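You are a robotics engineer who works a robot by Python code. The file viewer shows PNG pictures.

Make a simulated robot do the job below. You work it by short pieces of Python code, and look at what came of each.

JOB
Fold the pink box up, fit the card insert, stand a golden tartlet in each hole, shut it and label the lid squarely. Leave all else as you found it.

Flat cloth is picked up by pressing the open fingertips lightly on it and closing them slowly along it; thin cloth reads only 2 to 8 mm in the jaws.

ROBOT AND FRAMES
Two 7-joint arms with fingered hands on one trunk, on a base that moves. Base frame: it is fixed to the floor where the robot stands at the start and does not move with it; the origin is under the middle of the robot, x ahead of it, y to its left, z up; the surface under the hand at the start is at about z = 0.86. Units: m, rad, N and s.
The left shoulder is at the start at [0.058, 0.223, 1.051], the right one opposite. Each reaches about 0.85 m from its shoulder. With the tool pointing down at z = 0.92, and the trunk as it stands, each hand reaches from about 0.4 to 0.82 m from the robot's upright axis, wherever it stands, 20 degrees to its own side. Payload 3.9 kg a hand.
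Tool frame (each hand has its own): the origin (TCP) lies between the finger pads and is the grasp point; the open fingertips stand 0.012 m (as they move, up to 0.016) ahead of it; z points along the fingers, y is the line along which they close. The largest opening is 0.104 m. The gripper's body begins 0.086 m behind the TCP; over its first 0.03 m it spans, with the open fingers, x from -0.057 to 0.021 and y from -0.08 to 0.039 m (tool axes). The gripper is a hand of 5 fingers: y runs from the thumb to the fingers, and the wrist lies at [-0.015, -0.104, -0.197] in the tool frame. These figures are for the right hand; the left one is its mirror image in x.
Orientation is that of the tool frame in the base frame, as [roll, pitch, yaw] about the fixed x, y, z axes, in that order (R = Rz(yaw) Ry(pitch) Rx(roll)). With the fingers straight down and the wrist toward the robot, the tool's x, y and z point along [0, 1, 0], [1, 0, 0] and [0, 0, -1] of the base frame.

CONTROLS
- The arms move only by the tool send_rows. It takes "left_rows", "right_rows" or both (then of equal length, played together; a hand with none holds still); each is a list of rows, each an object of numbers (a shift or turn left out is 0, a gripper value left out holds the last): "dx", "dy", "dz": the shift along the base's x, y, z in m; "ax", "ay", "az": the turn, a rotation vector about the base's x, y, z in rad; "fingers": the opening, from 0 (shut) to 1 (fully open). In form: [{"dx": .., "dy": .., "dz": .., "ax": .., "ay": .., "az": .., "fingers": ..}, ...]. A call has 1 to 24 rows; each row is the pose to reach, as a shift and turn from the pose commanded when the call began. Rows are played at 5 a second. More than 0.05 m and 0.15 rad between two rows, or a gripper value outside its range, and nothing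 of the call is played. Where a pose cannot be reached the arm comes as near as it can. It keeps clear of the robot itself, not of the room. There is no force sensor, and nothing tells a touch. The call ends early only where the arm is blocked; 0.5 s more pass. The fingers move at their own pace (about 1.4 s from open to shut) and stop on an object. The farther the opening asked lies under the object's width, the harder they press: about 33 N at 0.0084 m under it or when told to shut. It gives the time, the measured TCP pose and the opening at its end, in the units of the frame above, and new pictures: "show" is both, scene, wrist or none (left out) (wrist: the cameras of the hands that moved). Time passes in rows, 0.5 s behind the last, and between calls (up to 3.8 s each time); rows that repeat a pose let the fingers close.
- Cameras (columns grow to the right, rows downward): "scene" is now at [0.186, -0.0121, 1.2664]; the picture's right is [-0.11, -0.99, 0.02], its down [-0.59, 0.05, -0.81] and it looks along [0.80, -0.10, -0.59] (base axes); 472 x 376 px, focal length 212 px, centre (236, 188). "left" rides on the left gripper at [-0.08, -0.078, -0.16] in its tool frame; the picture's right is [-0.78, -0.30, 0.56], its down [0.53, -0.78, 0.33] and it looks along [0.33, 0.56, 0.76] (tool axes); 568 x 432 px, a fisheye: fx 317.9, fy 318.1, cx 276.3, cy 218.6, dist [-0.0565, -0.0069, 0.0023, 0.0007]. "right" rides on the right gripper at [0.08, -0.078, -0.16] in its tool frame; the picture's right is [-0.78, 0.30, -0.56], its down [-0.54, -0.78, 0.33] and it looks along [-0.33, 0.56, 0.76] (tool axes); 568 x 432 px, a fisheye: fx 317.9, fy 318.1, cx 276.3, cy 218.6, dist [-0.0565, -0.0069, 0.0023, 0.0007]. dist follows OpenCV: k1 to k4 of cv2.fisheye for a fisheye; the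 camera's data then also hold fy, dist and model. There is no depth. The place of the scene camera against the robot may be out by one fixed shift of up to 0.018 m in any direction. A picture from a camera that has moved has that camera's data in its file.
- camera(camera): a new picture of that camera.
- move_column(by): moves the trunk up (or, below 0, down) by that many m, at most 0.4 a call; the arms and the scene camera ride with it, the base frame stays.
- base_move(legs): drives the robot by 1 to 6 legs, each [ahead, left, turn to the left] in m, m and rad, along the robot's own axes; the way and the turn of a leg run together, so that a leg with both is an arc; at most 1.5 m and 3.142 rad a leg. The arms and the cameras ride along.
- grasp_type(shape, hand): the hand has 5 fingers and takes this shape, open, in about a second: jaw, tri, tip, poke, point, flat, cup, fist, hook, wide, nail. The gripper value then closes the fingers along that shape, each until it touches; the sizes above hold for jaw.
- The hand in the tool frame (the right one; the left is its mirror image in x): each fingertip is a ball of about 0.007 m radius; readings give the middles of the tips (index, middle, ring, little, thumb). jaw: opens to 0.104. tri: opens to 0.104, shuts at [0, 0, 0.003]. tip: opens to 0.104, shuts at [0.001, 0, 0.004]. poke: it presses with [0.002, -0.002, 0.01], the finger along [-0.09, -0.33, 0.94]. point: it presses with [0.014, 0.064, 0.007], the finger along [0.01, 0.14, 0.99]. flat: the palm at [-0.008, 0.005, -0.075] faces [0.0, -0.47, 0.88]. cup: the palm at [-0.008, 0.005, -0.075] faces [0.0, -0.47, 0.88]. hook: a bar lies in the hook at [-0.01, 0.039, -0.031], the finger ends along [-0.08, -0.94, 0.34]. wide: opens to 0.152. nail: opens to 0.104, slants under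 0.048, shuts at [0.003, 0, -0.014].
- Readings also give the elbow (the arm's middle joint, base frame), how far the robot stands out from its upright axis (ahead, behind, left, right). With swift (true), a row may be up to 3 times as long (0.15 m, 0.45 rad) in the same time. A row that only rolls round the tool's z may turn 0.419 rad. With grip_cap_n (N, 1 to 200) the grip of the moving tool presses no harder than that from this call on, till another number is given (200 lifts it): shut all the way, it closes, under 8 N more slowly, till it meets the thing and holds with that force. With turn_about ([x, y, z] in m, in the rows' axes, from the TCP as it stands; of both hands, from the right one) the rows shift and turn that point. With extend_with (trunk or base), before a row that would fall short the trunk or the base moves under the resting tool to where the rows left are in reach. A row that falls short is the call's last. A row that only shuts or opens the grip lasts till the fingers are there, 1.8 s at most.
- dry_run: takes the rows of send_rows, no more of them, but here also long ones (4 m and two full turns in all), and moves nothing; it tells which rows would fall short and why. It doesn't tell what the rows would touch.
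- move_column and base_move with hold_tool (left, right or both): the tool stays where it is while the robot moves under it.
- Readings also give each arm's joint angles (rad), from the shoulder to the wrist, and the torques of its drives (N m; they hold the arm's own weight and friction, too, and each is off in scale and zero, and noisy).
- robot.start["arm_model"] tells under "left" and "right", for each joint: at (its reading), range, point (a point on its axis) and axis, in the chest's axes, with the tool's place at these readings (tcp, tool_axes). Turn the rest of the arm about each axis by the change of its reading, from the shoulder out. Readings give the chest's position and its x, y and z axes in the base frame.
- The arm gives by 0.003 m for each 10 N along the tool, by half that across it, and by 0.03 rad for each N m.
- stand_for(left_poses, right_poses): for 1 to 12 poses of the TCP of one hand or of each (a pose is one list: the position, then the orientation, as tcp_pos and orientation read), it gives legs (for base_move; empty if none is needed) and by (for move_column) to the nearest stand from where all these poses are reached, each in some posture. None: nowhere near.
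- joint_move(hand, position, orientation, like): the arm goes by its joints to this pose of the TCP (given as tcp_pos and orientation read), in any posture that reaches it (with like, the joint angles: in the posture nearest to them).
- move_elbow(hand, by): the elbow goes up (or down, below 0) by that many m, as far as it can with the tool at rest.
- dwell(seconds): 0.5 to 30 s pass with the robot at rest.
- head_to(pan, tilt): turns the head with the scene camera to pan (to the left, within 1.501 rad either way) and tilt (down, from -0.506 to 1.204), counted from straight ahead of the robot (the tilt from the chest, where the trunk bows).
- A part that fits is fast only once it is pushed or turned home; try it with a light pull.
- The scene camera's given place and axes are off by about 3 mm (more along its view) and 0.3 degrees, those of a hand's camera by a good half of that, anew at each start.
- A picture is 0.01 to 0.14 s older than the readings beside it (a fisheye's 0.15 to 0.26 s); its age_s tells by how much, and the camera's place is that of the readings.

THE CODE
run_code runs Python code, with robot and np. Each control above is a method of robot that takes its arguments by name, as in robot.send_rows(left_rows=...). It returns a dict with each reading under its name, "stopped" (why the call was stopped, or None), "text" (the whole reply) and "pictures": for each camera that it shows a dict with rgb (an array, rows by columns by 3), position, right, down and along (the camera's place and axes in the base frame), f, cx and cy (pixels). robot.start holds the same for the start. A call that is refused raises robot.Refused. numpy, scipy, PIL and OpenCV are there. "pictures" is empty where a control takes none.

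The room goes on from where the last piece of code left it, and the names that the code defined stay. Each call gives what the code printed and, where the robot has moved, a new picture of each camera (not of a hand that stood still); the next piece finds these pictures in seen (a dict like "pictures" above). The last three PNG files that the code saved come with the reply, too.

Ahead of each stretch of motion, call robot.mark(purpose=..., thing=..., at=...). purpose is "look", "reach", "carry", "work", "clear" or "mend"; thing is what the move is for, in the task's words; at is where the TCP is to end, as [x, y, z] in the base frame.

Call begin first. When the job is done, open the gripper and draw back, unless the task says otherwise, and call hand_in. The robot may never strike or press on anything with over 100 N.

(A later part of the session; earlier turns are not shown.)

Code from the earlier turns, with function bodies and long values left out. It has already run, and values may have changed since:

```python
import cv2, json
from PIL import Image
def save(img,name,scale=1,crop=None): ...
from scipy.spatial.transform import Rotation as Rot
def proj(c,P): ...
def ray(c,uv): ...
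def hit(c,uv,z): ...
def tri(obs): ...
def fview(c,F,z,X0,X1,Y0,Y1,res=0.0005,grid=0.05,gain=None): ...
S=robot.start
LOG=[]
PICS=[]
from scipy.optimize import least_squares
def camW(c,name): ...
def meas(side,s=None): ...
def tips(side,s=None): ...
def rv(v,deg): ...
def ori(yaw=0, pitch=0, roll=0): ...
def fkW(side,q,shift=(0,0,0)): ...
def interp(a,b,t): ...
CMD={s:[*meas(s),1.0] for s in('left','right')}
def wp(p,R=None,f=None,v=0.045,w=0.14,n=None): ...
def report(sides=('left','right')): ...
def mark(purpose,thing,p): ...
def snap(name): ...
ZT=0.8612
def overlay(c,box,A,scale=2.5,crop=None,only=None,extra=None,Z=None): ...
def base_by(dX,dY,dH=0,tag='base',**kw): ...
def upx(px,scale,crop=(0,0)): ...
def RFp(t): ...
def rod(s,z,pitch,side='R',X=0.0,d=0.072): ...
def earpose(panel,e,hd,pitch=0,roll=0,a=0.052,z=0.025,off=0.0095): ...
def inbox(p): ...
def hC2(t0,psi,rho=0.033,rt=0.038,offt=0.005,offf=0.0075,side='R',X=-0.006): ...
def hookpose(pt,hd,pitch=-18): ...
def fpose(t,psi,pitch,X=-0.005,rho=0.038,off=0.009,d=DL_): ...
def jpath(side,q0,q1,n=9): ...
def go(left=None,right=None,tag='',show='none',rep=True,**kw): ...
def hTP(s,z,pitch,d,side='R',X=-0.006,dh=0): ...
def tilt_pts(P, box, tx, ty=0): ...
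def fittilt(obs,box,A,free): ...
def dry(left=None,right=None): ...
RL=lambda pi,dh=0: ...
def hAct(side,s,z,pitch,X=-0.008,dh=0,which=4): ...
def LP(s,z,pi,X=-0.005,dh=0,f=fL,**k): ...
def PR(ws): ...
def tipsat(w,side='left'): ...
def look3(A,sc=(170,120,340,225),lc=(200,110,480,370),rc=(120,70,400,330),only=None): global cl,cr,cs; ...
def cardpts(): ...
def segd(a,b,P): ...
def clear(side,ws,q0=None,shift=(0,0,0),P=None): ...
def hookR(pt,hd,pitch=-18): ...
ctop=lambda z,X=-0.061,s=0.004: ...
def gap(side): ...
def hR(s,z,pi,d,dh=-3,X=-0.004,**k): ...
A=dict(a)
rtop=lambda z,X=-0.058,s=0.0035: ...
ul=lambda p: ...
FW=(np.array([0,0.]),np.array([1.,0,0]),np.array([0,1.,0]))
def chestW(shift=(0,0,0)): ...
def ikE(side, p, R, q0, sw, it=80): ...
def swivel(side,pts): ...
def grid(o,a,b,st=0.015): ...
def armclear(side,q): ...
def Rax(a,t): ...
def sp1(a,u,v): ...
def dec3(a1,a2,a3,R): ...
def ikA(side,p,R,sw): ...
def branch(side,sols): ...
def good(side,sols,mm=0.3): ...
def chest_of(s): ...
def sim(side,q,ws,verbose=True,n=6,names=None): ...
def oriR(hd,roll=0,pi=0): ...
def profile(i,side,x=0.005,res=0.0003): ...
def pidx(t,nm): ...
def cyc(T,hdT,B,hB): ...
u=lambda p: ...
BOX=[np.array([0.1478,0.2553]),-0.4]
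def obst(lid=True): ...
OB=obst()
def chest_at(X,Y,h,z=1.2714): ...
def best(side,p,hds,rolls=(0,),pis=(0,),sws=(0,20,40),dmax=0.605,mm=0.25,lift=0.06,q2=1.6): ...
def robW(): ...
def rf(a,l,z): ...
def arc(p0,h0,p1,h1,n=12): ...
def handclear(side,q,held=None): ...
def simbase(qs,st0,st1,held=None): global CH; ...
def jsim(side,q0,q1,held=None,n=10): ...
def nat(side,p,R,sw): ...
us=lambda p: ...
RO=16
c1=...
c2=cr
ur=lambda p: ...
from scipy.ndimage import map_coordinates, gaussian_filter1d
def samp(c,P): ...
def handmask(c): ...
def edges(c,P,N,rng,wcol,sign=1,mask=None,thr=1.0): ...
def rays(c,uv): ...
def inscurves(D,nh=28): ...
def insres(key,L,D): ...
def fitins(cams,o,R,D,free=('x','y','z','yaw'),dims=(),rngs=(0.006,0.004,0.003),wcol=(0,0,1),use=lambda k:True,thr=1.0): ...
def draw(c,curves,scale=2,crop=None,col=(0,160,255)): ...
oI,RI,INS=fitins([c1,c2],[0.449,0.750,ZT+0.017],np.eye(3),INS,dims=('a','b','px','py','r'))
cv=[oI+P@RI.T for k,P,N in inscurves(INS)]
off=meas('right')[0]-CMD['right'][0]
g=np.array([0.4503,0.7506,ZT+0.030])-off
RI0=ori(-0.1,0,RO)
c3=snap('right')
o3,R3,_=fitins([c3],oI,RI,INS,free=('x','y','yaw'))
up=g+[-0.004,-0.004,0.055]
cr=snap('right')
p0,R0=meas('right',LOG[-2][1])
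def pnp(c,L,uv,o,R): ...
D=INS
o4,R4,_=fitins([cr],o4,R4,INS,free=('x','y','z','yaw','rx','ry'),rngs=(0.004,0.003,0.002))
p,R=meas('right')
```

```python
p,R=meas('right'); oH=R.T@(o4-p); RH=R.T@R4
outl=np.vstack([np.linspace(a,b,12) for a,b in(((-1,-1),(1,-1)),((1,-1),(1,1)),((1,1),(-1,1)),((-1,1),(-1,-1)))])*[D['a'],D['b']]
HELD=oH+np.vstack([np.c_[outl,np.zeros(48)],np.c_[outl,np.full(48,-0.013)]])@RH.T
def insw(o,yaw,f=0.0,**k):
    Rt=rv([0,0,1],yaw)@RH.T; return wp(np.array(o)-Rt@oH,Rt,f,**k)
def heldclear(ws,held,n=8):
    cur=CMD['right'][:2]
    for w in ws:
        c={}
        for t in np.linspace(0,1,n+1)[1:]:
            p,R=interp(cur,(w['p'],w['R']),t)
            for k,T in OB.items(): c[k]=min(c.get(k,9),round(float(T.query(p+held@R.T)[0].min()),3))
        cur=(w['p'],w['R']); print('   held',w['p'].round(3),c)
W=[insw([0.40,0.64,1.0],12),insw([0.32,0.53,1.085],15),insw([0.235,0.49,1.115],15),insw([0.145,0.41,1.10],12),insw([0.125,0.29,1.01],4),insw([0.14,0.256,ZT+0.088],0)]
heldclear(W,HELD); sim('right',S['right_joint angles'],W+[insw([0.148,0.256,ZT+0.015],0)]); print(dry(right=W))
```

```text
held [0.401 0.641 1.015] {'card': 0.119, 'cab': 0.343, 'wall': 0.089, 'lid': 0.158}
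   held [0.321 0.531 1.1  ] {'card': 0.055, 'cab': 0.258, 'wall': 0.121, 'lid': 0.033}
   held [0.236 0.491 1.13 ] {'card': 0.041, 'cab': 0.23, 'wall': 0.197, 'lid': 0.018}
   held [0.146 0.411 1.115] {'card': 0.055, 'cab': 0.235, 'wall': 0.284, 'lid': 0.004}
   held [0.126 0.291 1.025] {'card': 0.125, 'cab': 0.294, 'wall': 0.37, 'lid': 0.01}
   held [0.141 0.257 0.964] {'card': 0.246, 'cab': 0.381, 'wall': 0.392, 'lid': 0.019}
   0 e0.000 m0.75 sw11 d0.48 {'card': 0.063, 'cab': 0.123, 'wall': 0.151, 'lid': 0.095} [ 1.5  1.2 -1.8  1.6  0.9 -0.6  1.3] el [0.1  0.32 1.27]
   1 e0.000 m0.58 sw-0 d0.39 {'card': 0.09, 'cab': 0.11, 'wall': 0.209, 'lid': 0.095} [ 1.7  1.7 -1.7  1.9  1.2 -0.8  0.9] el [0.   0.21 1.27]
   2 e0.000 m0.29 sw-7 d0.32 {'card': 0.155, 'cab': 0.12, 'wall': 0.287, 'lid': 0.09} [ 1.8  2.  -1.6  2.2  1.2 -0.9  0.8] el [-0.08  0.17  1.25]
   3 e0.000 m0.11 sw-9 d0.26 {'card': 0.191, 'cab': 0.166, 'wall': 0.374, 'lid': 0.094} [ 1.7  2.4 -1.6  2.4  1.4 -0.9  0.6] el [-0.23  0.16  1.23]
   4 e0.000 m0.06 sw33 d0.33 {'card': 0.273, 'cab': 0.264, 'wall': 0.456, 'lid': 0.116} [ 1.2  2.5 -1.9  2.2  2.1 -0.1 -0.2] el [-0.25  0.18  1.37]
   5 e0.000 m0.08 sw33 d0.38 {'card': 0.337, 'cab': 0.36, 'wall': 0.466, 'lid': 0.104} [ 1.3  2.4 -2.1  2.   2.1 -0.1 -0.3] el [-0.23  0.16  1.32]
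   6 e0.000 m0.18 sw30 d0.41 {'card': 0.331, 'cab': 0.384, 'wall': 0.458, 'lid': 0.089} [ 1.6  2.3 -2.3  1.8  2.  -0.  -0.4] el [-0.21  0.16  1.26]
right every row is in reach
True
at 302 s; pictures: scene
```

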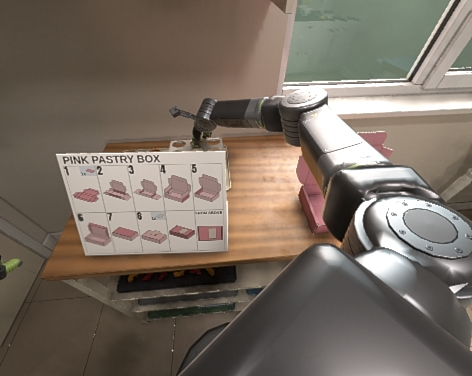

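```python
SP=(-0.34,0.64,0)
W=[insw([0.395,0.665,1.02],14),insw([0.325,0.585,1.12],30),insw([0.305,0.575,1.17],36)]
heldclear(W,HELD); qR=sim('right',S['right_joint angles'],W)[0]
Lp=[wp(meas('left')[0]+[0,0,0.08],CMD['left'][1],1.0,n=4)]; qL=sim('left',S['left_joint angles'],Lp)[0]
p,h=robW(); print(simbase({'left':qL,'right':qR},(*p,h),SP,HELD))
CH=chest_at(*SP); pp,RR=fkW('right',qR)[:2]; print(pp+RR@oH,np.degrees(Rot.from_matrix(RR@RH).as_euler('xyz')))
W2=[insw([0.125,0.245,1.06],0),insw([0.142,0.256,ZT+0.085],0),insw([0.148,0.256,ZT+0.015],0)]
sim('right',qR,W2); CH=None
```

```text
held [0.396 0.666 1.035] {'card': 0.116, 'cab': 0.323, 'wall': 0.089, 'lid': 0.174}
   held [0.326 0.586 1.135] {'card': 0.023, 'cab': 0.223, 'wall': 0.12, 'lid': 0.096}
   held [0.306 0.576 1.185] {'card': 0.013, 'cab': 0.173, 'wall': 0.164, 'lid': 0.097}
   0 e0.000 m0.76 sw10 d0.47 {'card': 0.063, 'cab': 0.106, 'wall': 0.151, 'lid': 0.11} [ 1.6  1.2 -1.8  1.6  0.9 -0.7  1.3] el [0.11 0.33 1.27]
   1 e0.000 m0.71 sw-3 d0.42 {'card': 0.097, 'cab': 0.071, 'wall': 0.208, 'lid': 0.115} [ 1.8  1.5 -1.7  1.8  1.5 -0.8  0.5] el [0.04 0.24 1.28]
   2 e0.000 m0.70 sw-9 d0.42 {'card': 0.157, 'cab': 0.046, 'wall': 0.255, 'lid': 0.152} [ 1.9  1.6 -1.6  1.8  1.6 -1.   0.4] el [0.03 0.23 1.28]
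   0 e0.000 m0.22 sw-18 d0.31 {'card': 0.313, 'cab': 0.477, 'wall': 0.718, 'lid': 0.715} [ 1.3  1.1 -0.9  2.2  1.4 -1.4  0.5] el [-0.49  1.17  1.24]
{'lhandcard': 0.066, 'rarmcab': 0.048, 'rarmlid': 0.118, 'rhandcard': 0.023, 'rhandcab': 0.091, 'rhandlid': 0.031, 'Xmax': np.float64(-0.318)}
[0.1151 0.2042 1.1666] [-0.006   0.0105  0.0039]
   0 e0.000 m0.61 sw4 d0.40 {'card': 0.381, 'cab': 0.353, 'wall': 0.481, 'lid': 0.133} [ 1.7  1.5 -1.8  1.9  1.4 -0.6  0.6] el [-0.3   0.09  1.27]
   1 e0.000 m0.62 sw17 d0.43 {'card': 0.342, 'cab': 0.355, 'wall': 0.464, 'lid': 0.101} [ 1.5  1.4 -1.9  1.8  1.  -0.3  0.9] el [-0.25  0.1   1.26]
   2 e0.000 m0.62 sw22 d0.46 {'card': 0.331, 'cab': 0.384, 'wall': 0.458, 'lid': 0.089} [ 1.2  1.3 -1.8  1.6  0.7 -0.2  1.2] el [-0.22  0.11  1.23]
at 302 s; pictures: none, as the robot has not moved
```

```python
W=[insw([0.405,0.66,1.01],12),insw([0.355,0.57,1.10],26),insw([0.318,0.55,1.175],36)]
heldclear(W,HELD); qR=sim('right',S['right_joint angles'],W)[0]
p,h=robW(); res=simbase({'left':qL,'right':qR},(*p,h),SP,HELD); print(res)
if min(v for k,v in res.items() if k!='Xmax')>0.028 and dry(left=Lp,right=W):
    mark('carry','card insert',[0.148,0.256,ZT+0.03])
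    r=go(left=Lp,right=W,tag='upIns'); print(armclear('right',np.array(S['right_joint angles']))[0],swivel('right',fkW('right',S['right_joint angles'])[2]))
    p,h=robW(); r=base_by(SP[0]-p[0],SP[1]-p[1],SP[2]-h,tag='toSP'); report()
    cs=snap('scene'); cr=snap('right'); save(cs,'s.png',2.5); save(cr,'r.png',2)
```

```text
held [0.406 0.661 1.025] {'card': 0.126, 'cab': 0.333, 'wall': 0.088, 'lid': 0.176}
   held [0.356 0.571 1.115] {'card': 0.062, 'cab': 0.243, 'wall': 0.11, 'lid': 0.101}
   held [0.319 0.551 1.19 ] {'card': 0.039, 'cab': 0.168, 'wall': 0.14, 'lid': 0.1}
   0 e0.000 m0.76 sw11 d0.48 {'card': 0.063, 'cab': 0.112, 'wall': 0.15, 'lid': 0.106} [ 1.6  1.2 -1.8  1.5  0.9 -0.7  1.3] el [0.11 0.34 1.27]
   1 e0.000 m0.75 sw0 d0.44 {'card': 0.097, 'cab': 0.059, 'wall': 0.197, 'lid': 0.108} [ 1.8  1.5 -1.8  1.7  1.4 -0.7  0.6] el [0.04 0.25 1.28]
   2 e0.000 m0.78 sw-11 d0.44 {'card': 0.172, 'cab': 0.034, 'wall': 0.231, 'lid': 0.135} [ 1.9  1.6 -1.6  1.7  1.7 -1.   0.3] el [0.03 0.23 1.28]
{'lhandcard': 0.066, 'rarmcab': 0.035, 'rarmlid': 0.122, 'rhandcard': 0.045, 'rhandcab': 0.086, 'rhandlid': 0.036, 'Xmax': np.float64(-0.318)}
left every row is in reach
right every row is in reach
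upIns rows 9 t 304.7
left tcp [-0.1257  1.0477  1.162 ] meas-cmd mm [ 1.2 -1.2  0.1] rot deg [ 0.1  0.  -0.1] w 0.0398 q [1.262, 1.119, -0.888, 2.244, 1.414, -1.393, 0.468] elbow [-0.49  1.17  1.24]
   tips [[-0.0921, 1.0402, 1.1782], [-0.0887, 1.0587, 1.1727], [-0.0954, 1.0766, 1.177], [-0.105, 1.0954, 1.1921], [-0.0774, 0.9994, 1.2037]]
right tcp [0.3197 0.5507 1.1856] meas-cmd mm [ 1.  -0.8 -4.6] rot deg [0.4 0.  0.1] w 0.0005 q [1.773, 1.593, -1.518, 1.735, 1.709, -0.979, 0.244] elbow [0.02 0.23 1.28]
   tips [[0.3187, 0.5616, 1.1862], [0.329, 0.5488, 1.1799], [0.3319, 0.5082, 1.239], [0.3387, 0.4965, 1.2401], [0.3128, 0.5477, 1.1818]]
{'card': 0.207, 'cab': 0.036, 'wall': 0.254, 'lid': 0.171} -10.346206946516036
robot [-0.3397  0.6403] -0.5739755479948917
left tcp [0.0458 0.8358 1.1619] meas-cmd mm [0. 0. 0.] rot deg [0. 0. 0.] w 0.0398 q [1.262, 1.119, -0.888, 2.246, 1.414, -1.393, 0.468] elbow [-0.17  1.15  1.24]
   tips [[0.0681, 0.8096, 1.1781], [0.0819, 0.8224, 1.1727], [0.0873, 0.8408, 1.177], [0.0908, 0.8615, 1.1921], [0.0556, 0.7681, 1.2035]]
right tcp [0.1046 0.1716 1.1864] meas-cmd mm [0. 0. 0.] rot deg [0. 0. 0.] w 0.0008 q [1.773, 1.592, -1.517, 1.738, 1.703, -0.986, 0.25] elbow [-0.32  0.09  1.28]
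   tips [[0.1104, 0.1809, 1.187], [0.1101, 0.1639, 1.1812], [0.089, 0.1306, 1.2402], [0.0874, 0.1172, 1.2413], [0.098, 0.1725, 1.1833]]
at 307 s; pictures: scene, right, left, s.png, r.png
```

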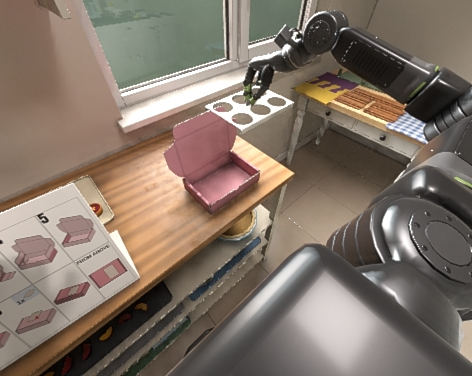

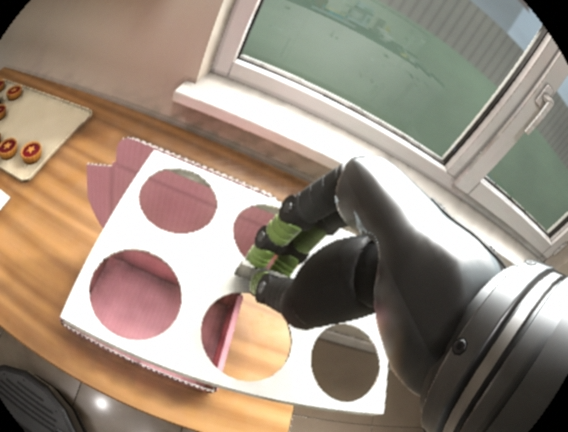

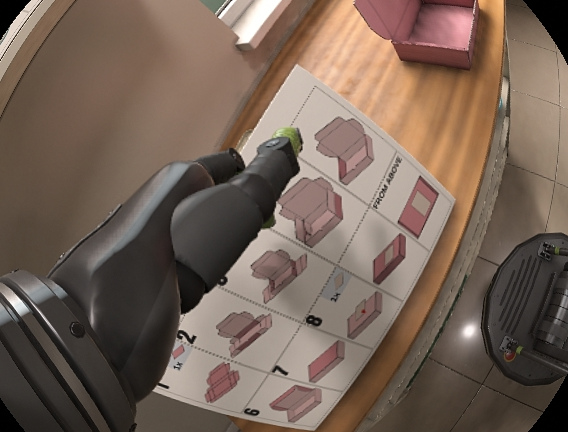

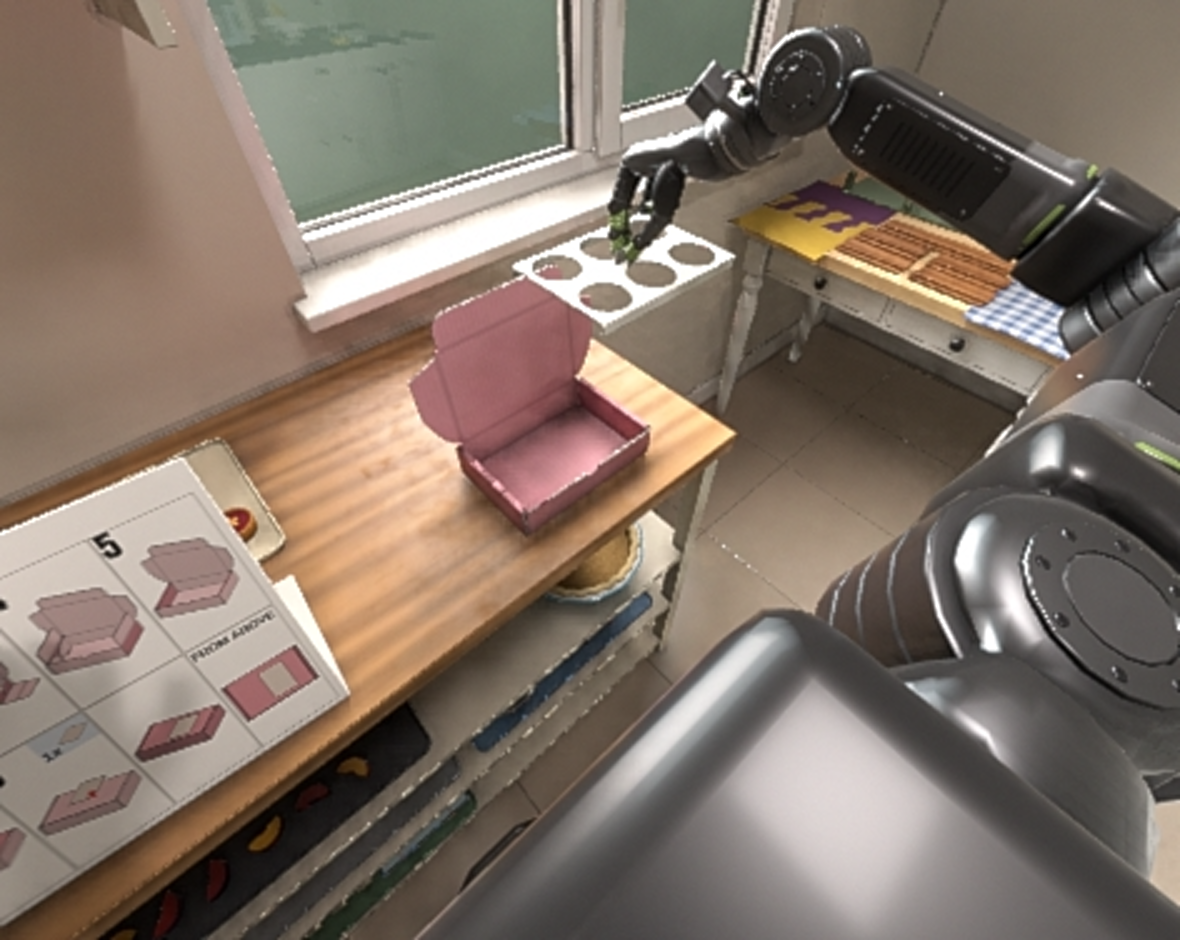

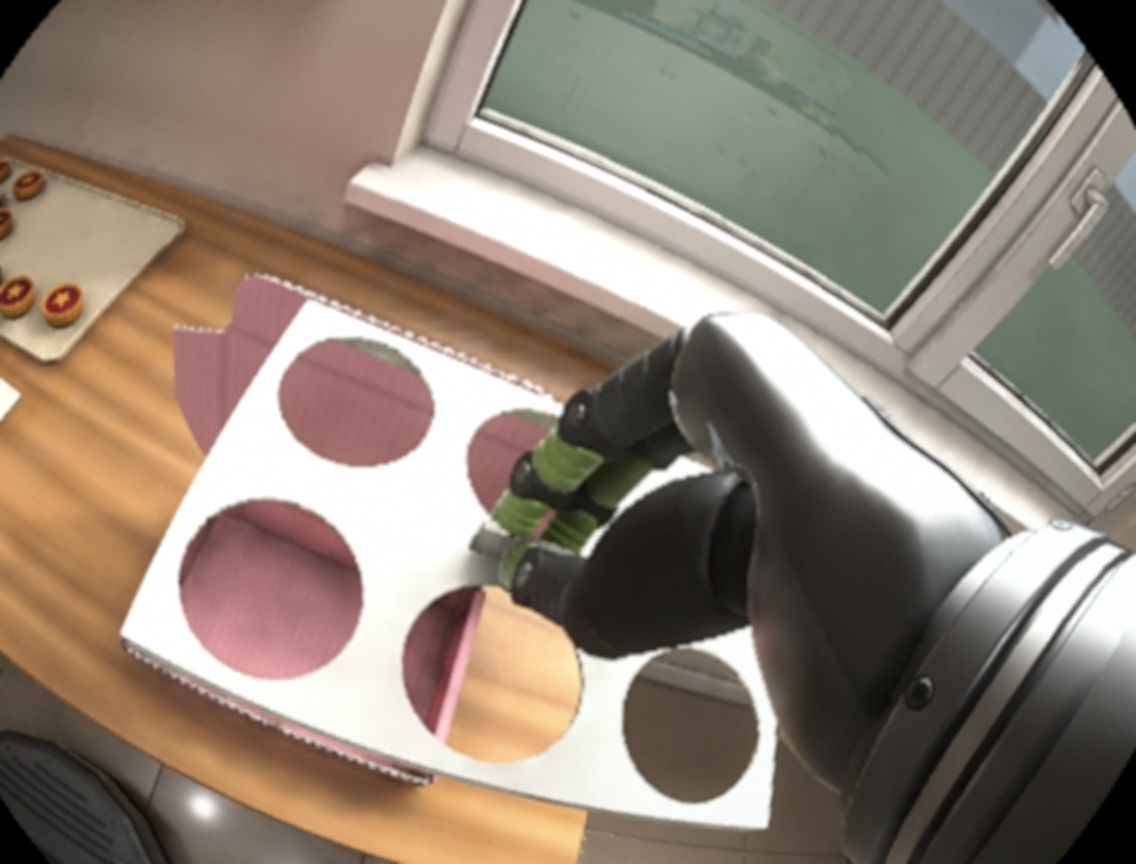

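```python
cl=snap('left')
def inhand(c,wcol=(0,1,0),rngs=(0.006,0.004,0.002)):
    global oH,RH
    p,R=meas('right'); o,Ri,_=fitins([c],p+R@oH,R@RH,INS,free=('x','y','z','yaw','rx','ry'),rngs=rngs,wcol=wcol)
    oH=R.T@(o-p); RH=R.T@Ri; return o,Ri
o5,R5=inhand(cr)
ex={'ins':o5+np.array([[sx*D['a'],sy*D['b'],0] for sx,sy in((1,1),(1,-1),(-1,-1),(-1,1))])@R5.T}
o=['F','B','SL','SR','SL1','SR1','L','DL','DR','T']
Image.fromarray(overlay(cs,BOX,A,scale=7.5,crop=(160,85,300,220),only=o,extra=ex)).save('s.png')
Image.fromarray(overlay(cr,BOX,A,scale=3.4,crop=(50,125,400,425),only=o,extra=ex)).save('r.png')
Image.fromarray(overlay(cl,BOX,A,scale=7,crop=(345,0,490,80),only=o)).save('l.png')
```

```text
insert [0.1037 0.1694 0.3093] rpy [ 1.5 -1.9  1.6]  n 176 mad mm 0.16
at 307 s; pictures: s.png, r.png, l.png
```

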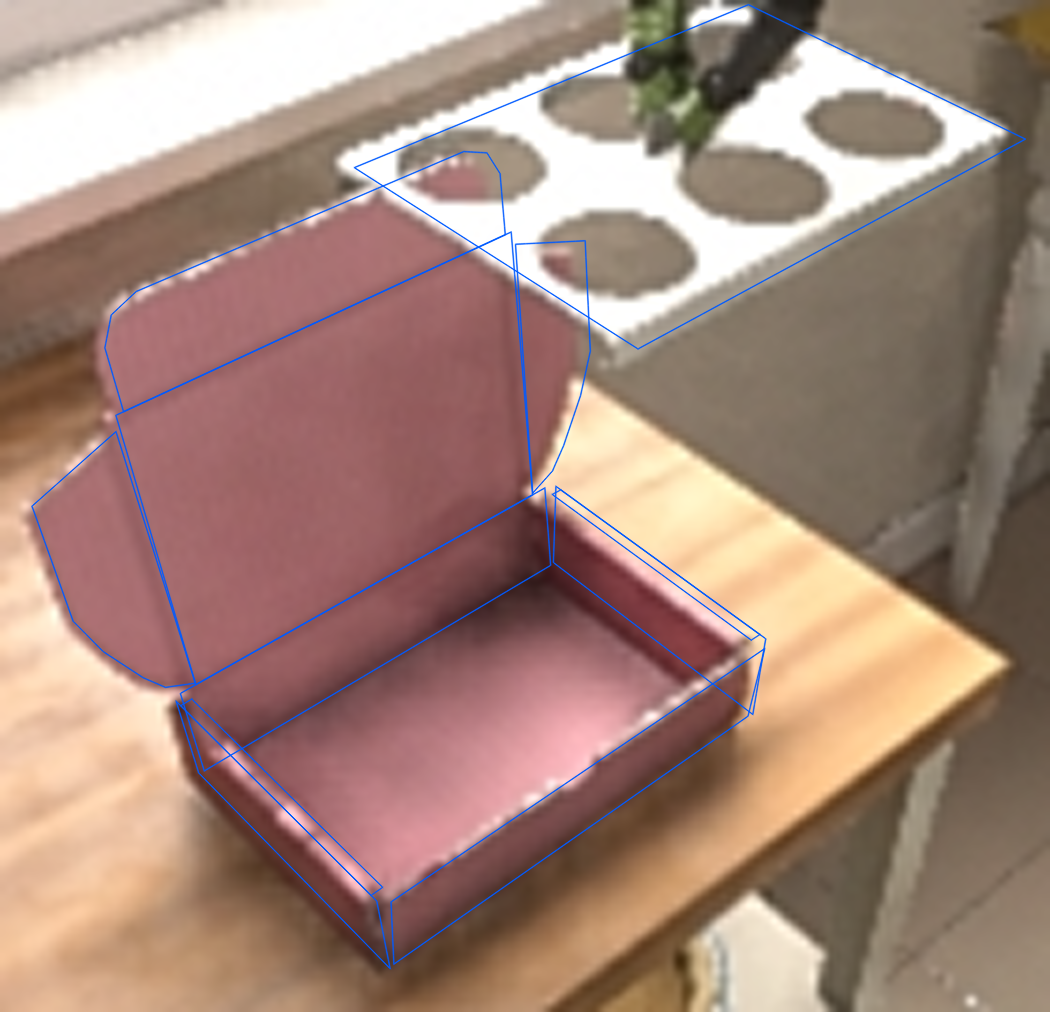

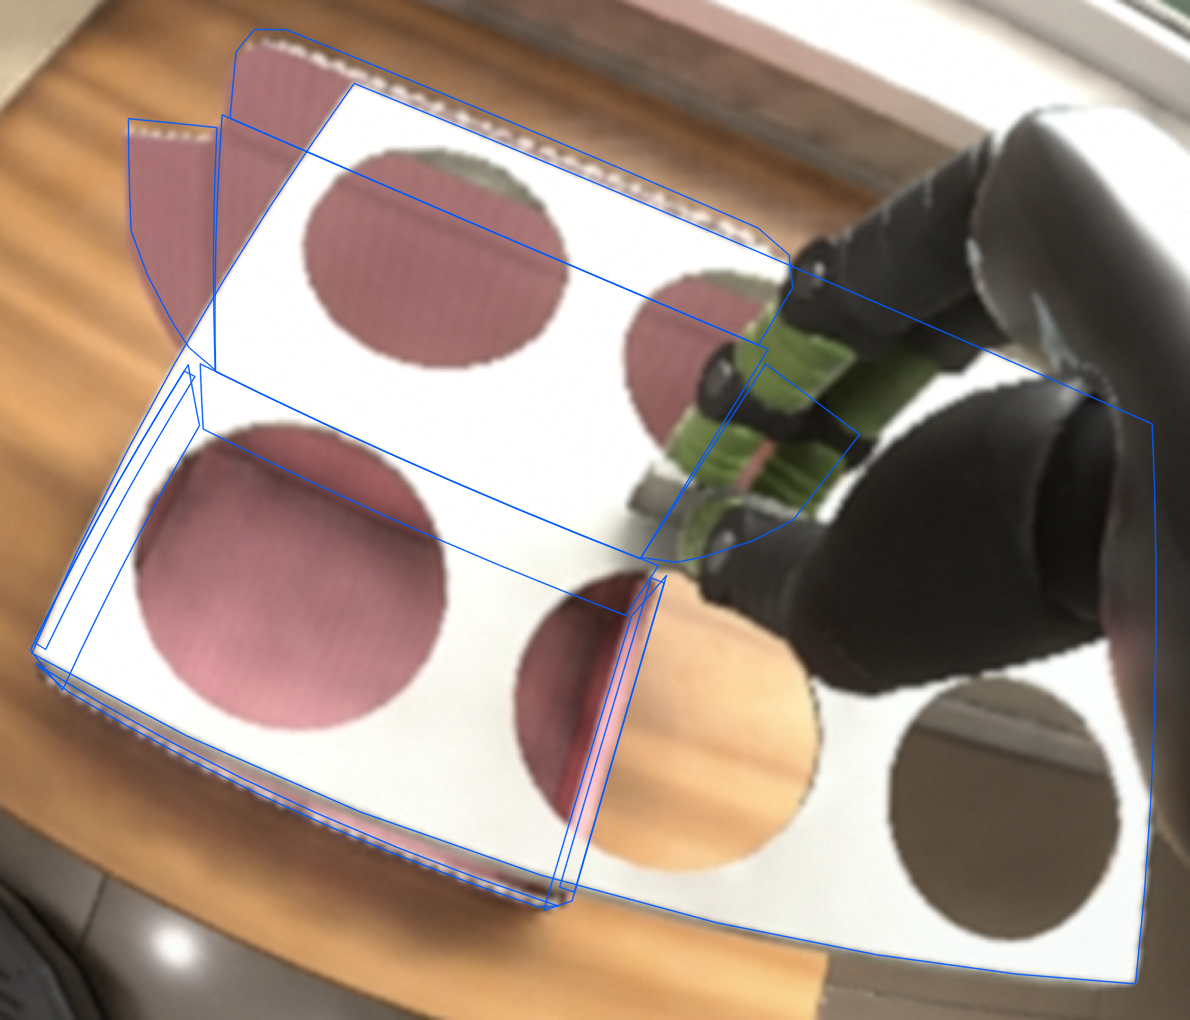

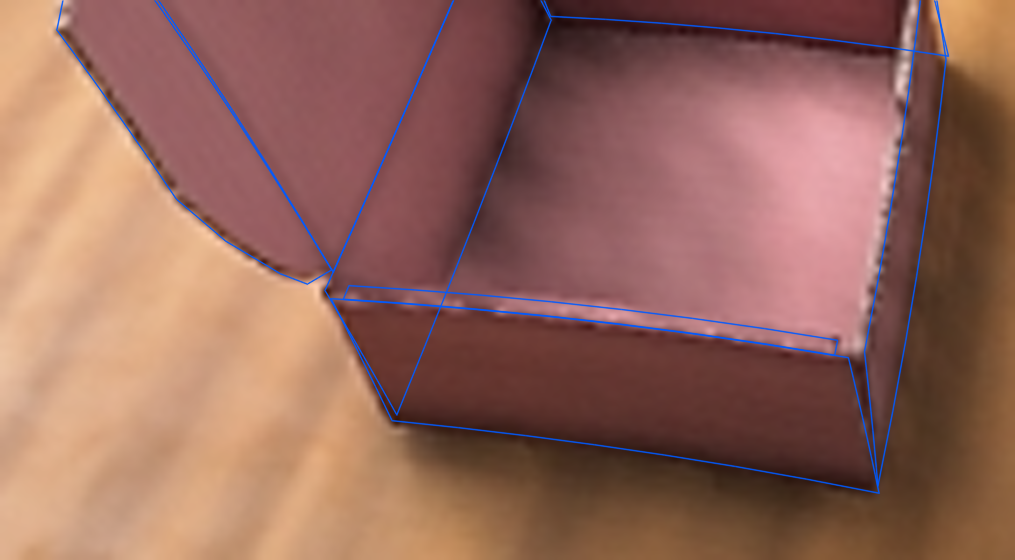

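```python
W=[insw([0.12,0.235,1.07],-0.4),insw([0.138,0.254,0.985],-0.4),insw([0.145,0.2555,ZT+0.082],-0.4,v=0.025)]
heldclear(W,HELD); sim('right',S['right_joint angles'],W)
if dry(right=W):
    r=go(right=W,tag='hovIns')
    cs=snap('scene'); cr=snap('right'); cl=snap('left'); o5,R5=inhand(cr,rngs=(0.004,0.002))
    ex={'ins':o5+np.array([[sx*D['a'],sy*D['b'],0] for sx,sy in((1,1),(1,-1),(-1,-1),(-1,1))])@R5.T}
    Image.fromarray(overlay(cs,BOX,A,scale=9,crop=(165,120,285,220),only=o,extra=ex)).save('s.png')
    Image.fromarray(np.vstack([overlay(cr,BOX,A,scale=2.6,crop=(30,110,430,432),only=oo) for oo in(o,['x'])])).save('r.png')
    Image.fromarray(overlay(cl,BOX,A,scale=7,crop=(345,0,490,80),only=o,extra=ex)).save('l.png')
```

```text
held [0.122 0.238 1.086] {'card': 0.295, 'cab': 0.295, 'wall': 0.407, 'lid': 0.046}
   held [0.14  0.257 1.001] {'card': 0.276, 'cab': 0.341, 'wall': 0.389, 'lid': 0.021}
   held [0.147 0.258 0.959] {'card': 0.274, 'cab': 0.401, 'wall': 0.382, 'lid': 0.011}
   0 e0.000 m0.61 sw2 d0.40 {'card': 0.382, 'cab': 0.346, 'wall': 0.485, 'lid': 0.141} [ 1.6  1.5 -1.7  1.9  1.3 -0.7  0.6] el [-0.3   0.09  1.27]
   1 e0.000 m0.62 sw11 d0.42 {'card': 0.338, 'cab': 0.346, 'wall': 0.467, 'lid': 0.108} [ 1.5  1.4 -1.8  1.8  1.1 -0.5  0.9] el [-0.26  0.1   1.26]
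   2 e0.000 m0.69 sw14 d0.43 {'card': 0.328, 'cab': 0.354, 'wall': 0.46, 'lid': 0.097} [ 1.4  1.3 -1.8  1.8  1.  -0.4  1. ] el [-0.24  0.1   1.25]
right every row is in reach
hovIns rows 7 t 309.5
right tcp [0.1455 0.2548 0.9612] meas-cmd mm [-1.  -3.3  2.2] rot deg [-0.1  0.1  0.2] w 0.0 q [1.389, 1.346, -1.801, 1.775, 0.981, -0.433, 0.948] elbow [-0.25  0.1   1.26]
   tips [[0.1511, 0.263, 0.96], [0.1508, 0.2473, 0.9555], [0.1305, 0.2159, 1.0166], [0.1285, 0.2026, 1.0182], [0.1385, 0.2576, 0.9581]]
insert [0.1442 0.2564 0.0842] rpy [ 0.8 -0.  -1.7]  n 175 mad mm 0.19
at 310 s; pictures: scene, right, s.png, r.png, l.png
```

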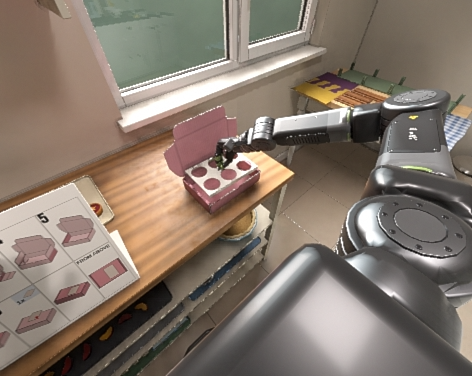

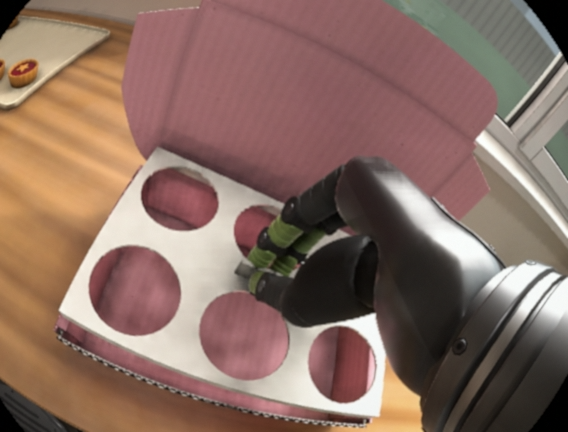

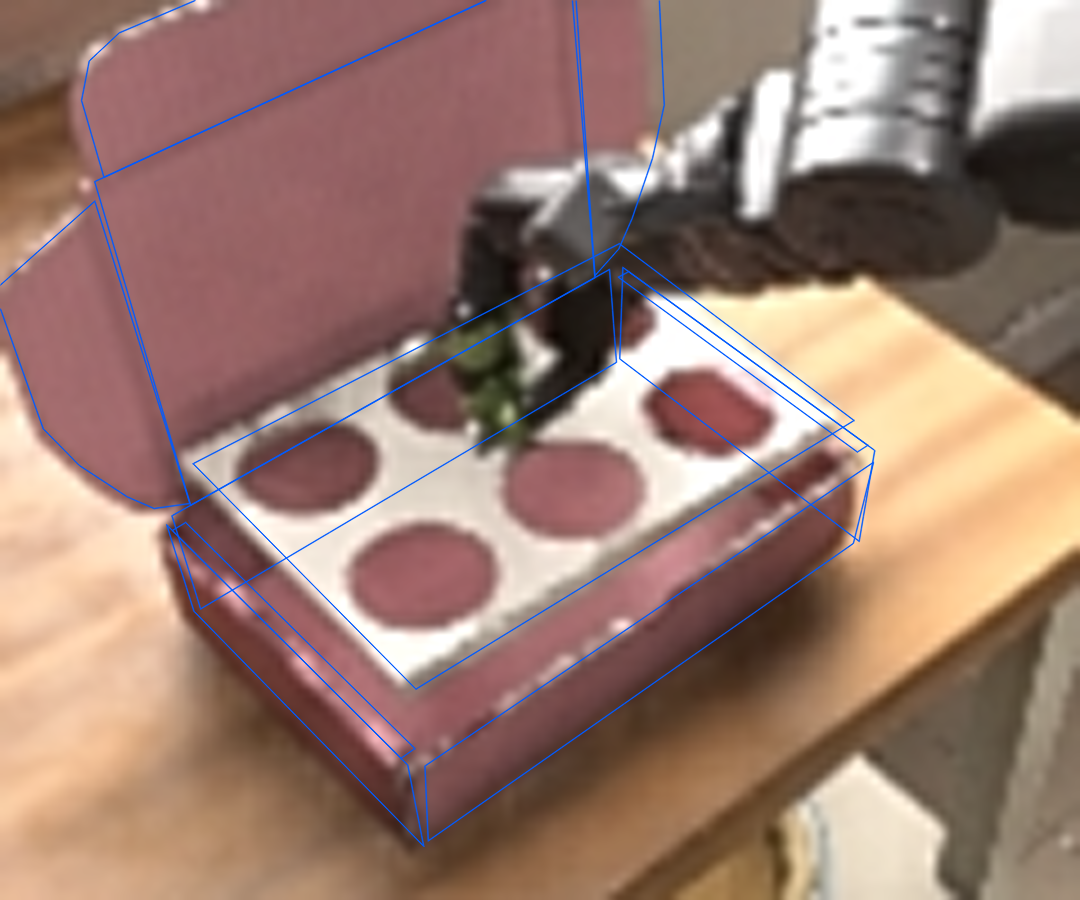

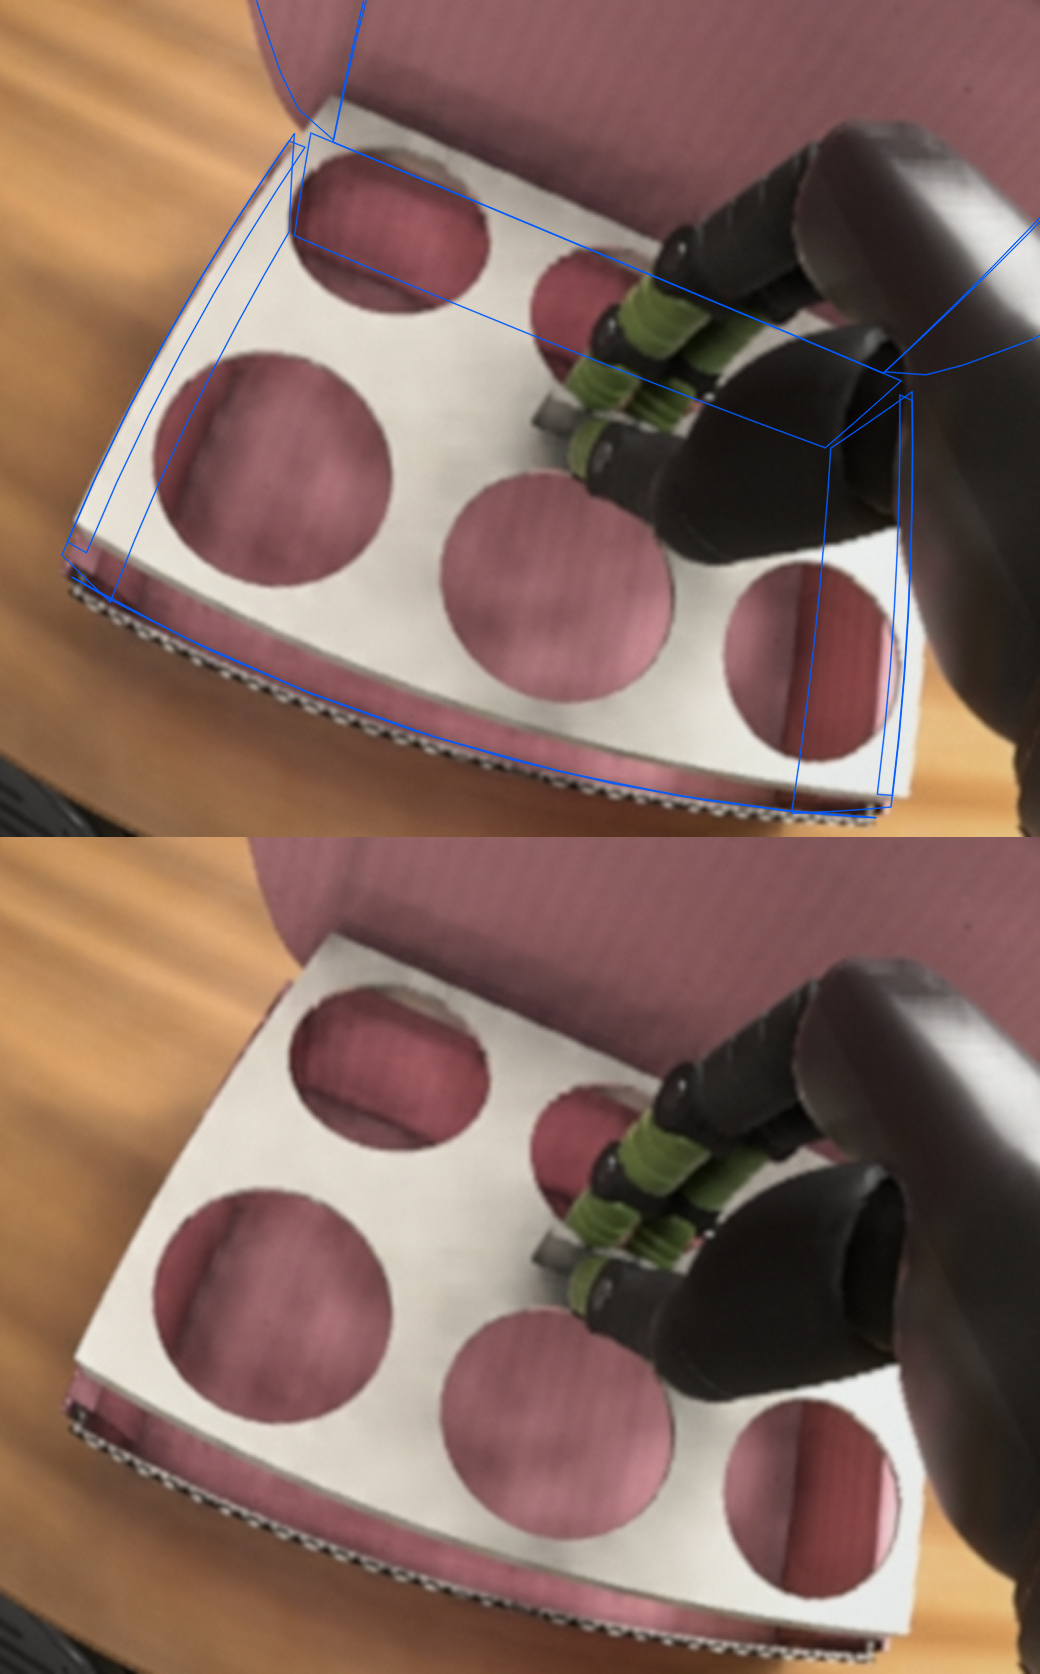

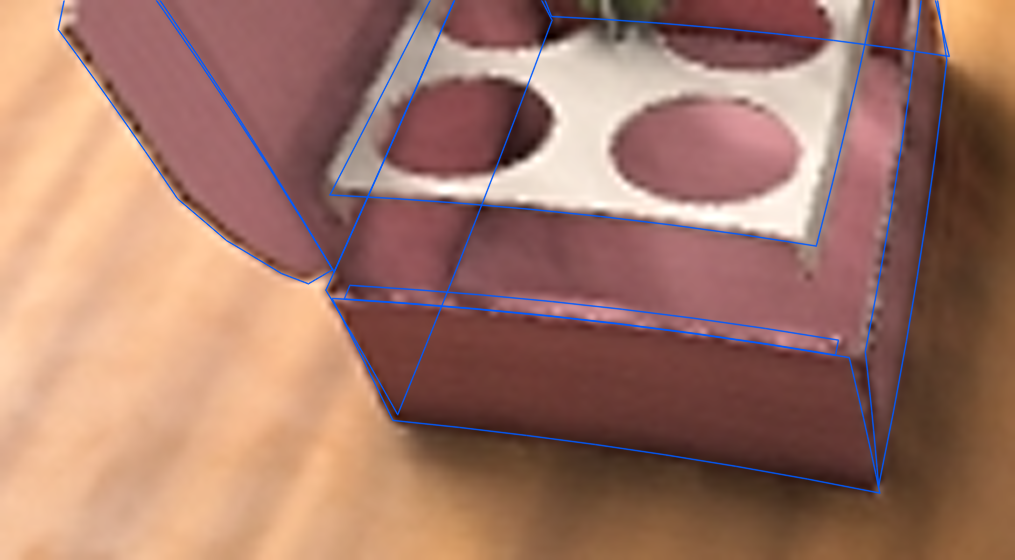

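```python
u=lambda p:upx(p,2.6,(30,110))
for n,ps,z in(('left bottom',((215,403),(182,488)),0.002),('right bottom',((800,573),(785,723)),0.002),('back bottom',((305,251),(432,305)),0.002),('F top',((78,590),(480,760),(872,822)),0.0543),('right top inner',((882,640),(877,720)),0.056),('left strip front corners',((68,562),(92,572)),0.056)):
    print(n,[inbox(hit(cr,u(p),ZT+z))[:2].round(4) for p in ps])
print(inbox(o5))
```

```text
left bottom [array([0.0008, 0.1132]), array([-0.0322,  0.1112])]
right bottom [array([ 0.0175, -0.1096]), array([-0.0441, -0.111 ])]
back bottom [array([0.0729, 0.1096]), array([0.0728, 0.0557])]
F top [array([-0.0852,  0.114 ]), array([-0.0855,  0.0044]), array([-0.0846, -0.1159])]
right top inner [array([-0.0229, -0.1109]), array([-0.0503, -0.1118])]
left strip front corners [array([-0.08  ,  0.1189]), array([-0.079 ,  0.1116])]
[-0.0036  0.0011  0.0842]
at 310 s; pictures: none, as the robot has not moved
```

```python
import inspect,time
cr=snap('right'); cs=snap('scene')
o,Ri=inhand(cr)
print(oH,RH)
save(cr,'a.png',1.8); save(cs,'b.png',2)
report(['right'])
```

```text
insert [0.1442 0.2564 0.0843] rpy [ 0.8 -0.  -1.7]  n 179 mad mm 0.19
[-0.0023 -0.0034  0.0153] [[ 0.0232  0.9735  0.2277]
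 [ 0.9907 -0.053   0.1255]
 [ 0.1342  0.2226 -0.9656]]
right tcp [0.1455 0.2548 0.9612] meas-cmd mm [-1.  -3.3  2.2] rot deg [-0.1  0.1  0.2] w 0.0 q [1.389, 1.346, -1.801, 1.775, 0.981, -0.433, 0.948] elbow [-0.25  0.1   1.26]
   tips [[0.1511, 0.263, 0.96], [0.1508, 0.2473, 0.9555], [0.1305, 0.2159, 1.0166], [0.1285, 0.2026, 1.0182], [0.1385, 0.2576, 0.9581]]
at 310 s; pictures: a.png, b.png
```

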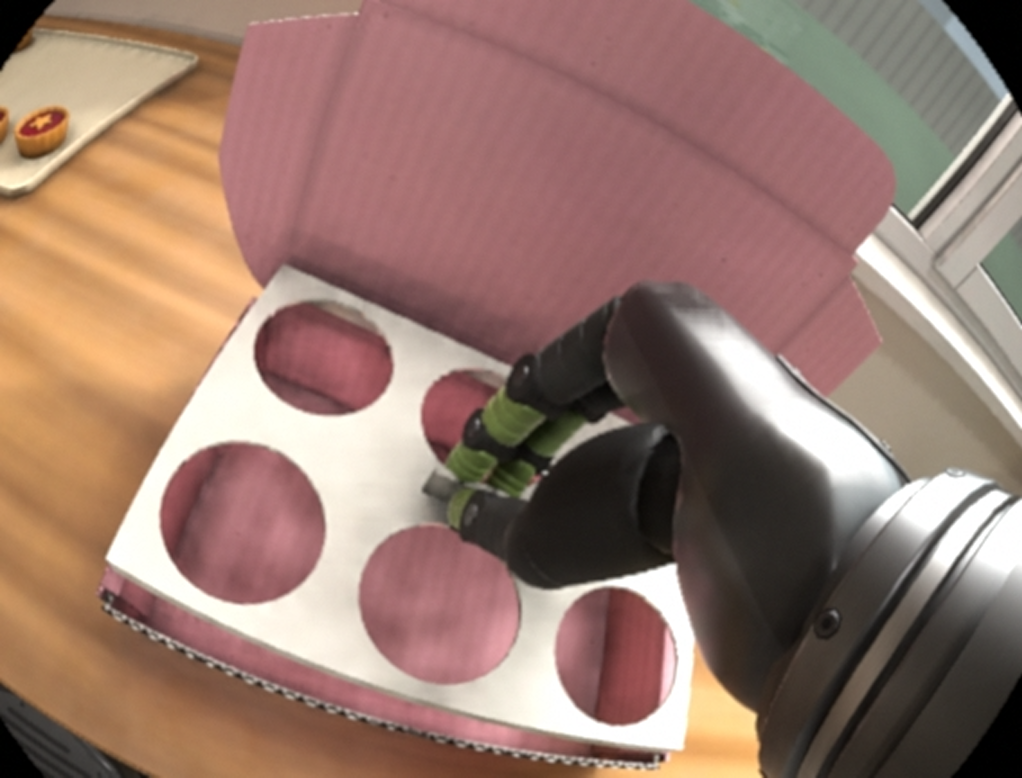

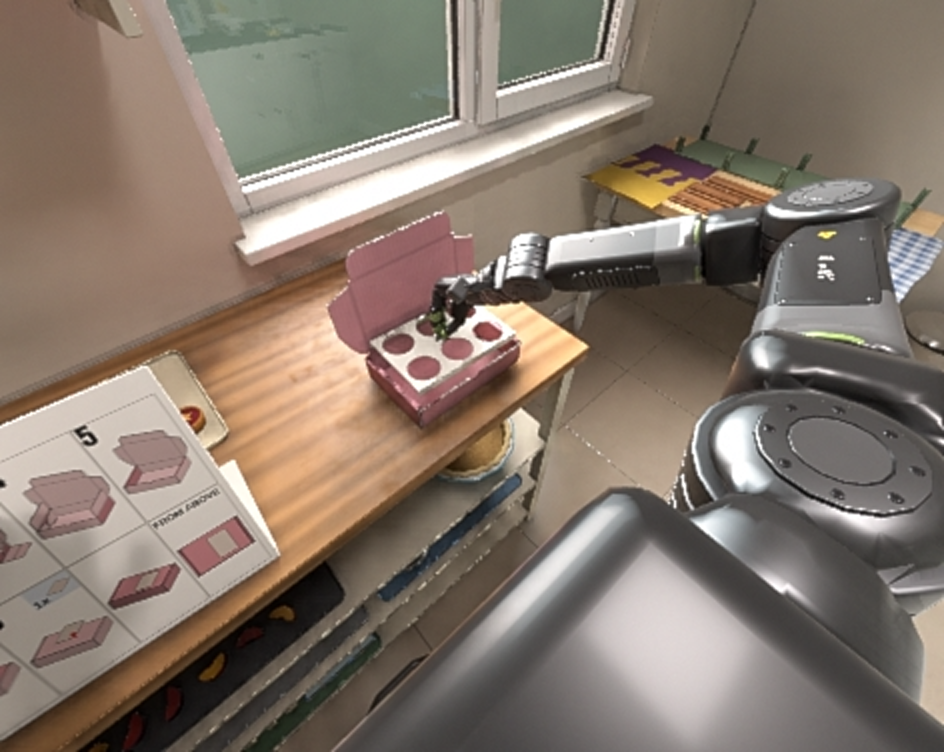

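```python
p,R=meas('right'); off=CMD['right'][0]-p; dRc=CMD['right'][1]@R.T
def insw2(o,yaw,**k):
    w=insw(o,yaw,**k); w['p']=w['p']+off; w['R']=dRc@w['R']; return w
w1=insw2([0.1445,0.2562,ZT+0.074],-0.9,n=1); w2=insw2([0.1445,0.2562,ZT+0.035],-0.9,v=0.014)
print(w1['p'],w2['p'])
mark('carry','card insert',insw2([0.1445,0.2562,ZT+0.0145],-0.9)['p'])
r=go(right=[w1,w2],tag='insLow1')
cr=snap('right'); oH0,RH0=oH.copy(),RH.copy(); o,Ri=inhand(cr); print(oH-oH0, np.degrees(Rot.from_matrix(RH@RH0.T).as_rotvec()))
save(cr,'a.png',1.8)
```

```text
[0.1468 0.2581 0.9487] [0.1468 0.2581 0.9097]
insLow1 rows 4 t 310.7
right tcp [0.1475 0.2566 0.911 ] meas-cmd mm [ 0.7 -1.5  1.3] rot deg [0.2 0.  0.3] w 0.0 q [1.248, 1.274, -1.78, 1.686, 0.813, -0.337, 1.07] elbow [-0.23  0.11  1.23]
   tips [[0.1529, 0.265, 0.9097], [0.1545, 0.2485, 0.9067], [0.1332, 0.2179, 0.9667], [0.1314, 0.2046, 0.9684], [0.1413, 0.2575, 0.9077]]
insert [0.1459 0.2564 0.0332] rpy [ 0.2 -0.3  0. ]  n 150 mad mm 0.17
[-0.0019 -0.0002  0.0004] [-0.1312 -0.0867 -0.8614]
at 311 s; pictures: scene, right, a.png
```

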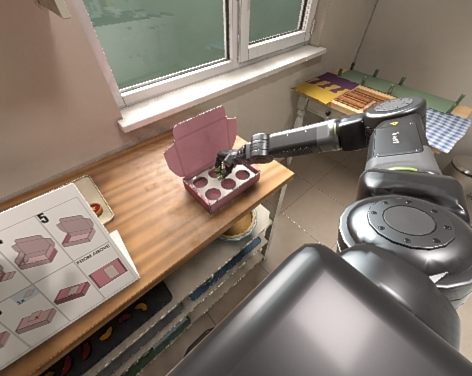

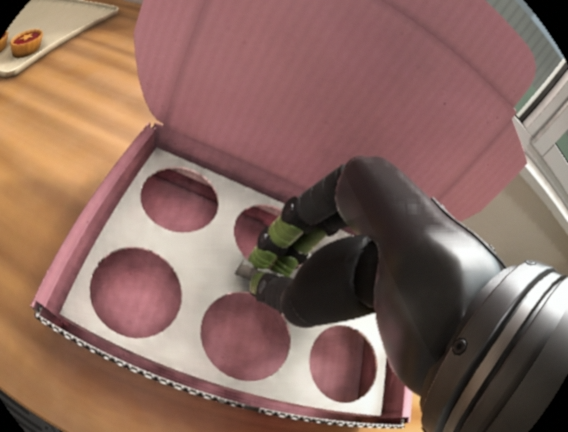

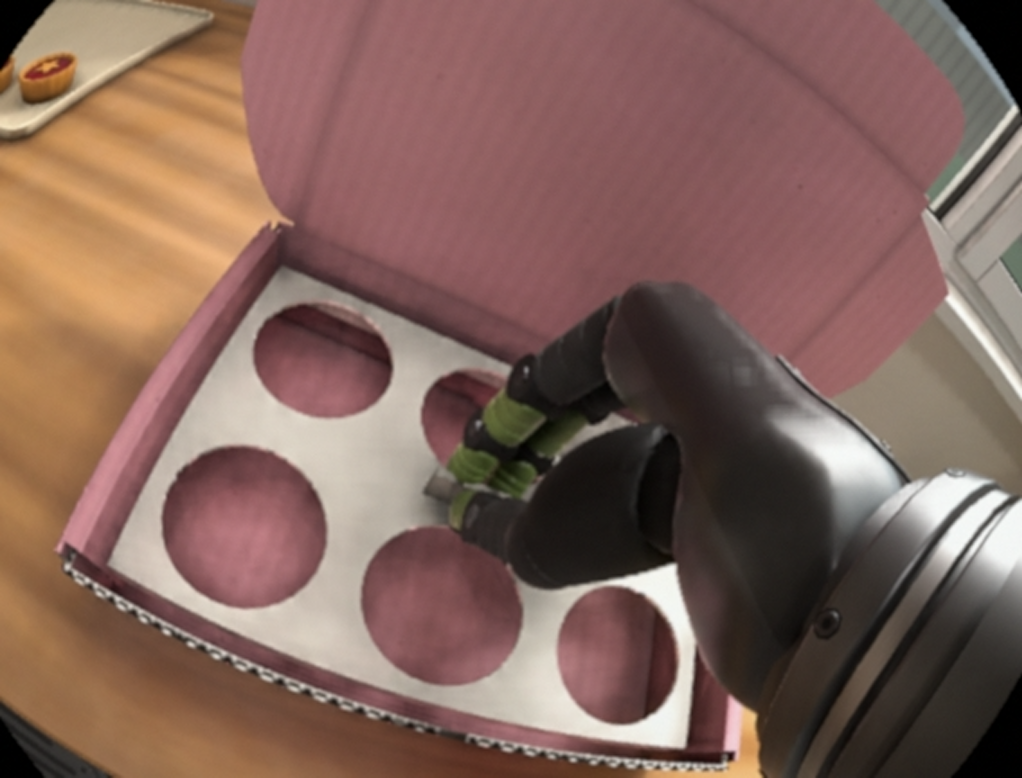

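```python
c0=CMD['right']
r=go(right=[wp(c0[0]+[-0.0005,0,-0.020],n=3)],tag='insLow2')
cr=snap('right'); oH0,RH0=oH.copy(),RH.copy(); o,Ri=inhand(cr); print(oH-oH0, np.degrees(Rot.from_matrix(RH@RH0.T).as_rotvec()))
print(S['right_joint torques'] if 'right_joint torques' in S else list(S.keys()))
save(cr,'a.png',1.8)
```

```text
insLow2 rows 3 t 311.7
right tcp [0.1451 0.2575 0.8915] meas-cmd mm [-1.3 -0.6  1.8] rot deg [0.2 0.  0.3] w 0.0 q [1.175, 1.253, -1.751, 1.651, 0.728, -0.305, 1.138] elbow [-0.23  0.11  1.23]
   tips [[0.1504, 0.2658, 0.8902], [0.152, 0.2493, 0.8872], [0.1307, 0.2188, 0.9472], [0.1289, 0.2055, 0.9489], [0.1389, 0.2584, 0.8882]]
insert [0.1433 0.2566 0.0131] rpy [ 0.1 -0.6 -0. ]  n 148 mad mm 0.17
[-0.0008 -0.0002  0.0004] [-0.237  -0.0279 -0.0001]
[12.12, 4.88, 6.61, -0.6, -0.13, 0.49, 0.08]
at 312 s; pictures: scene, right, a.png
```

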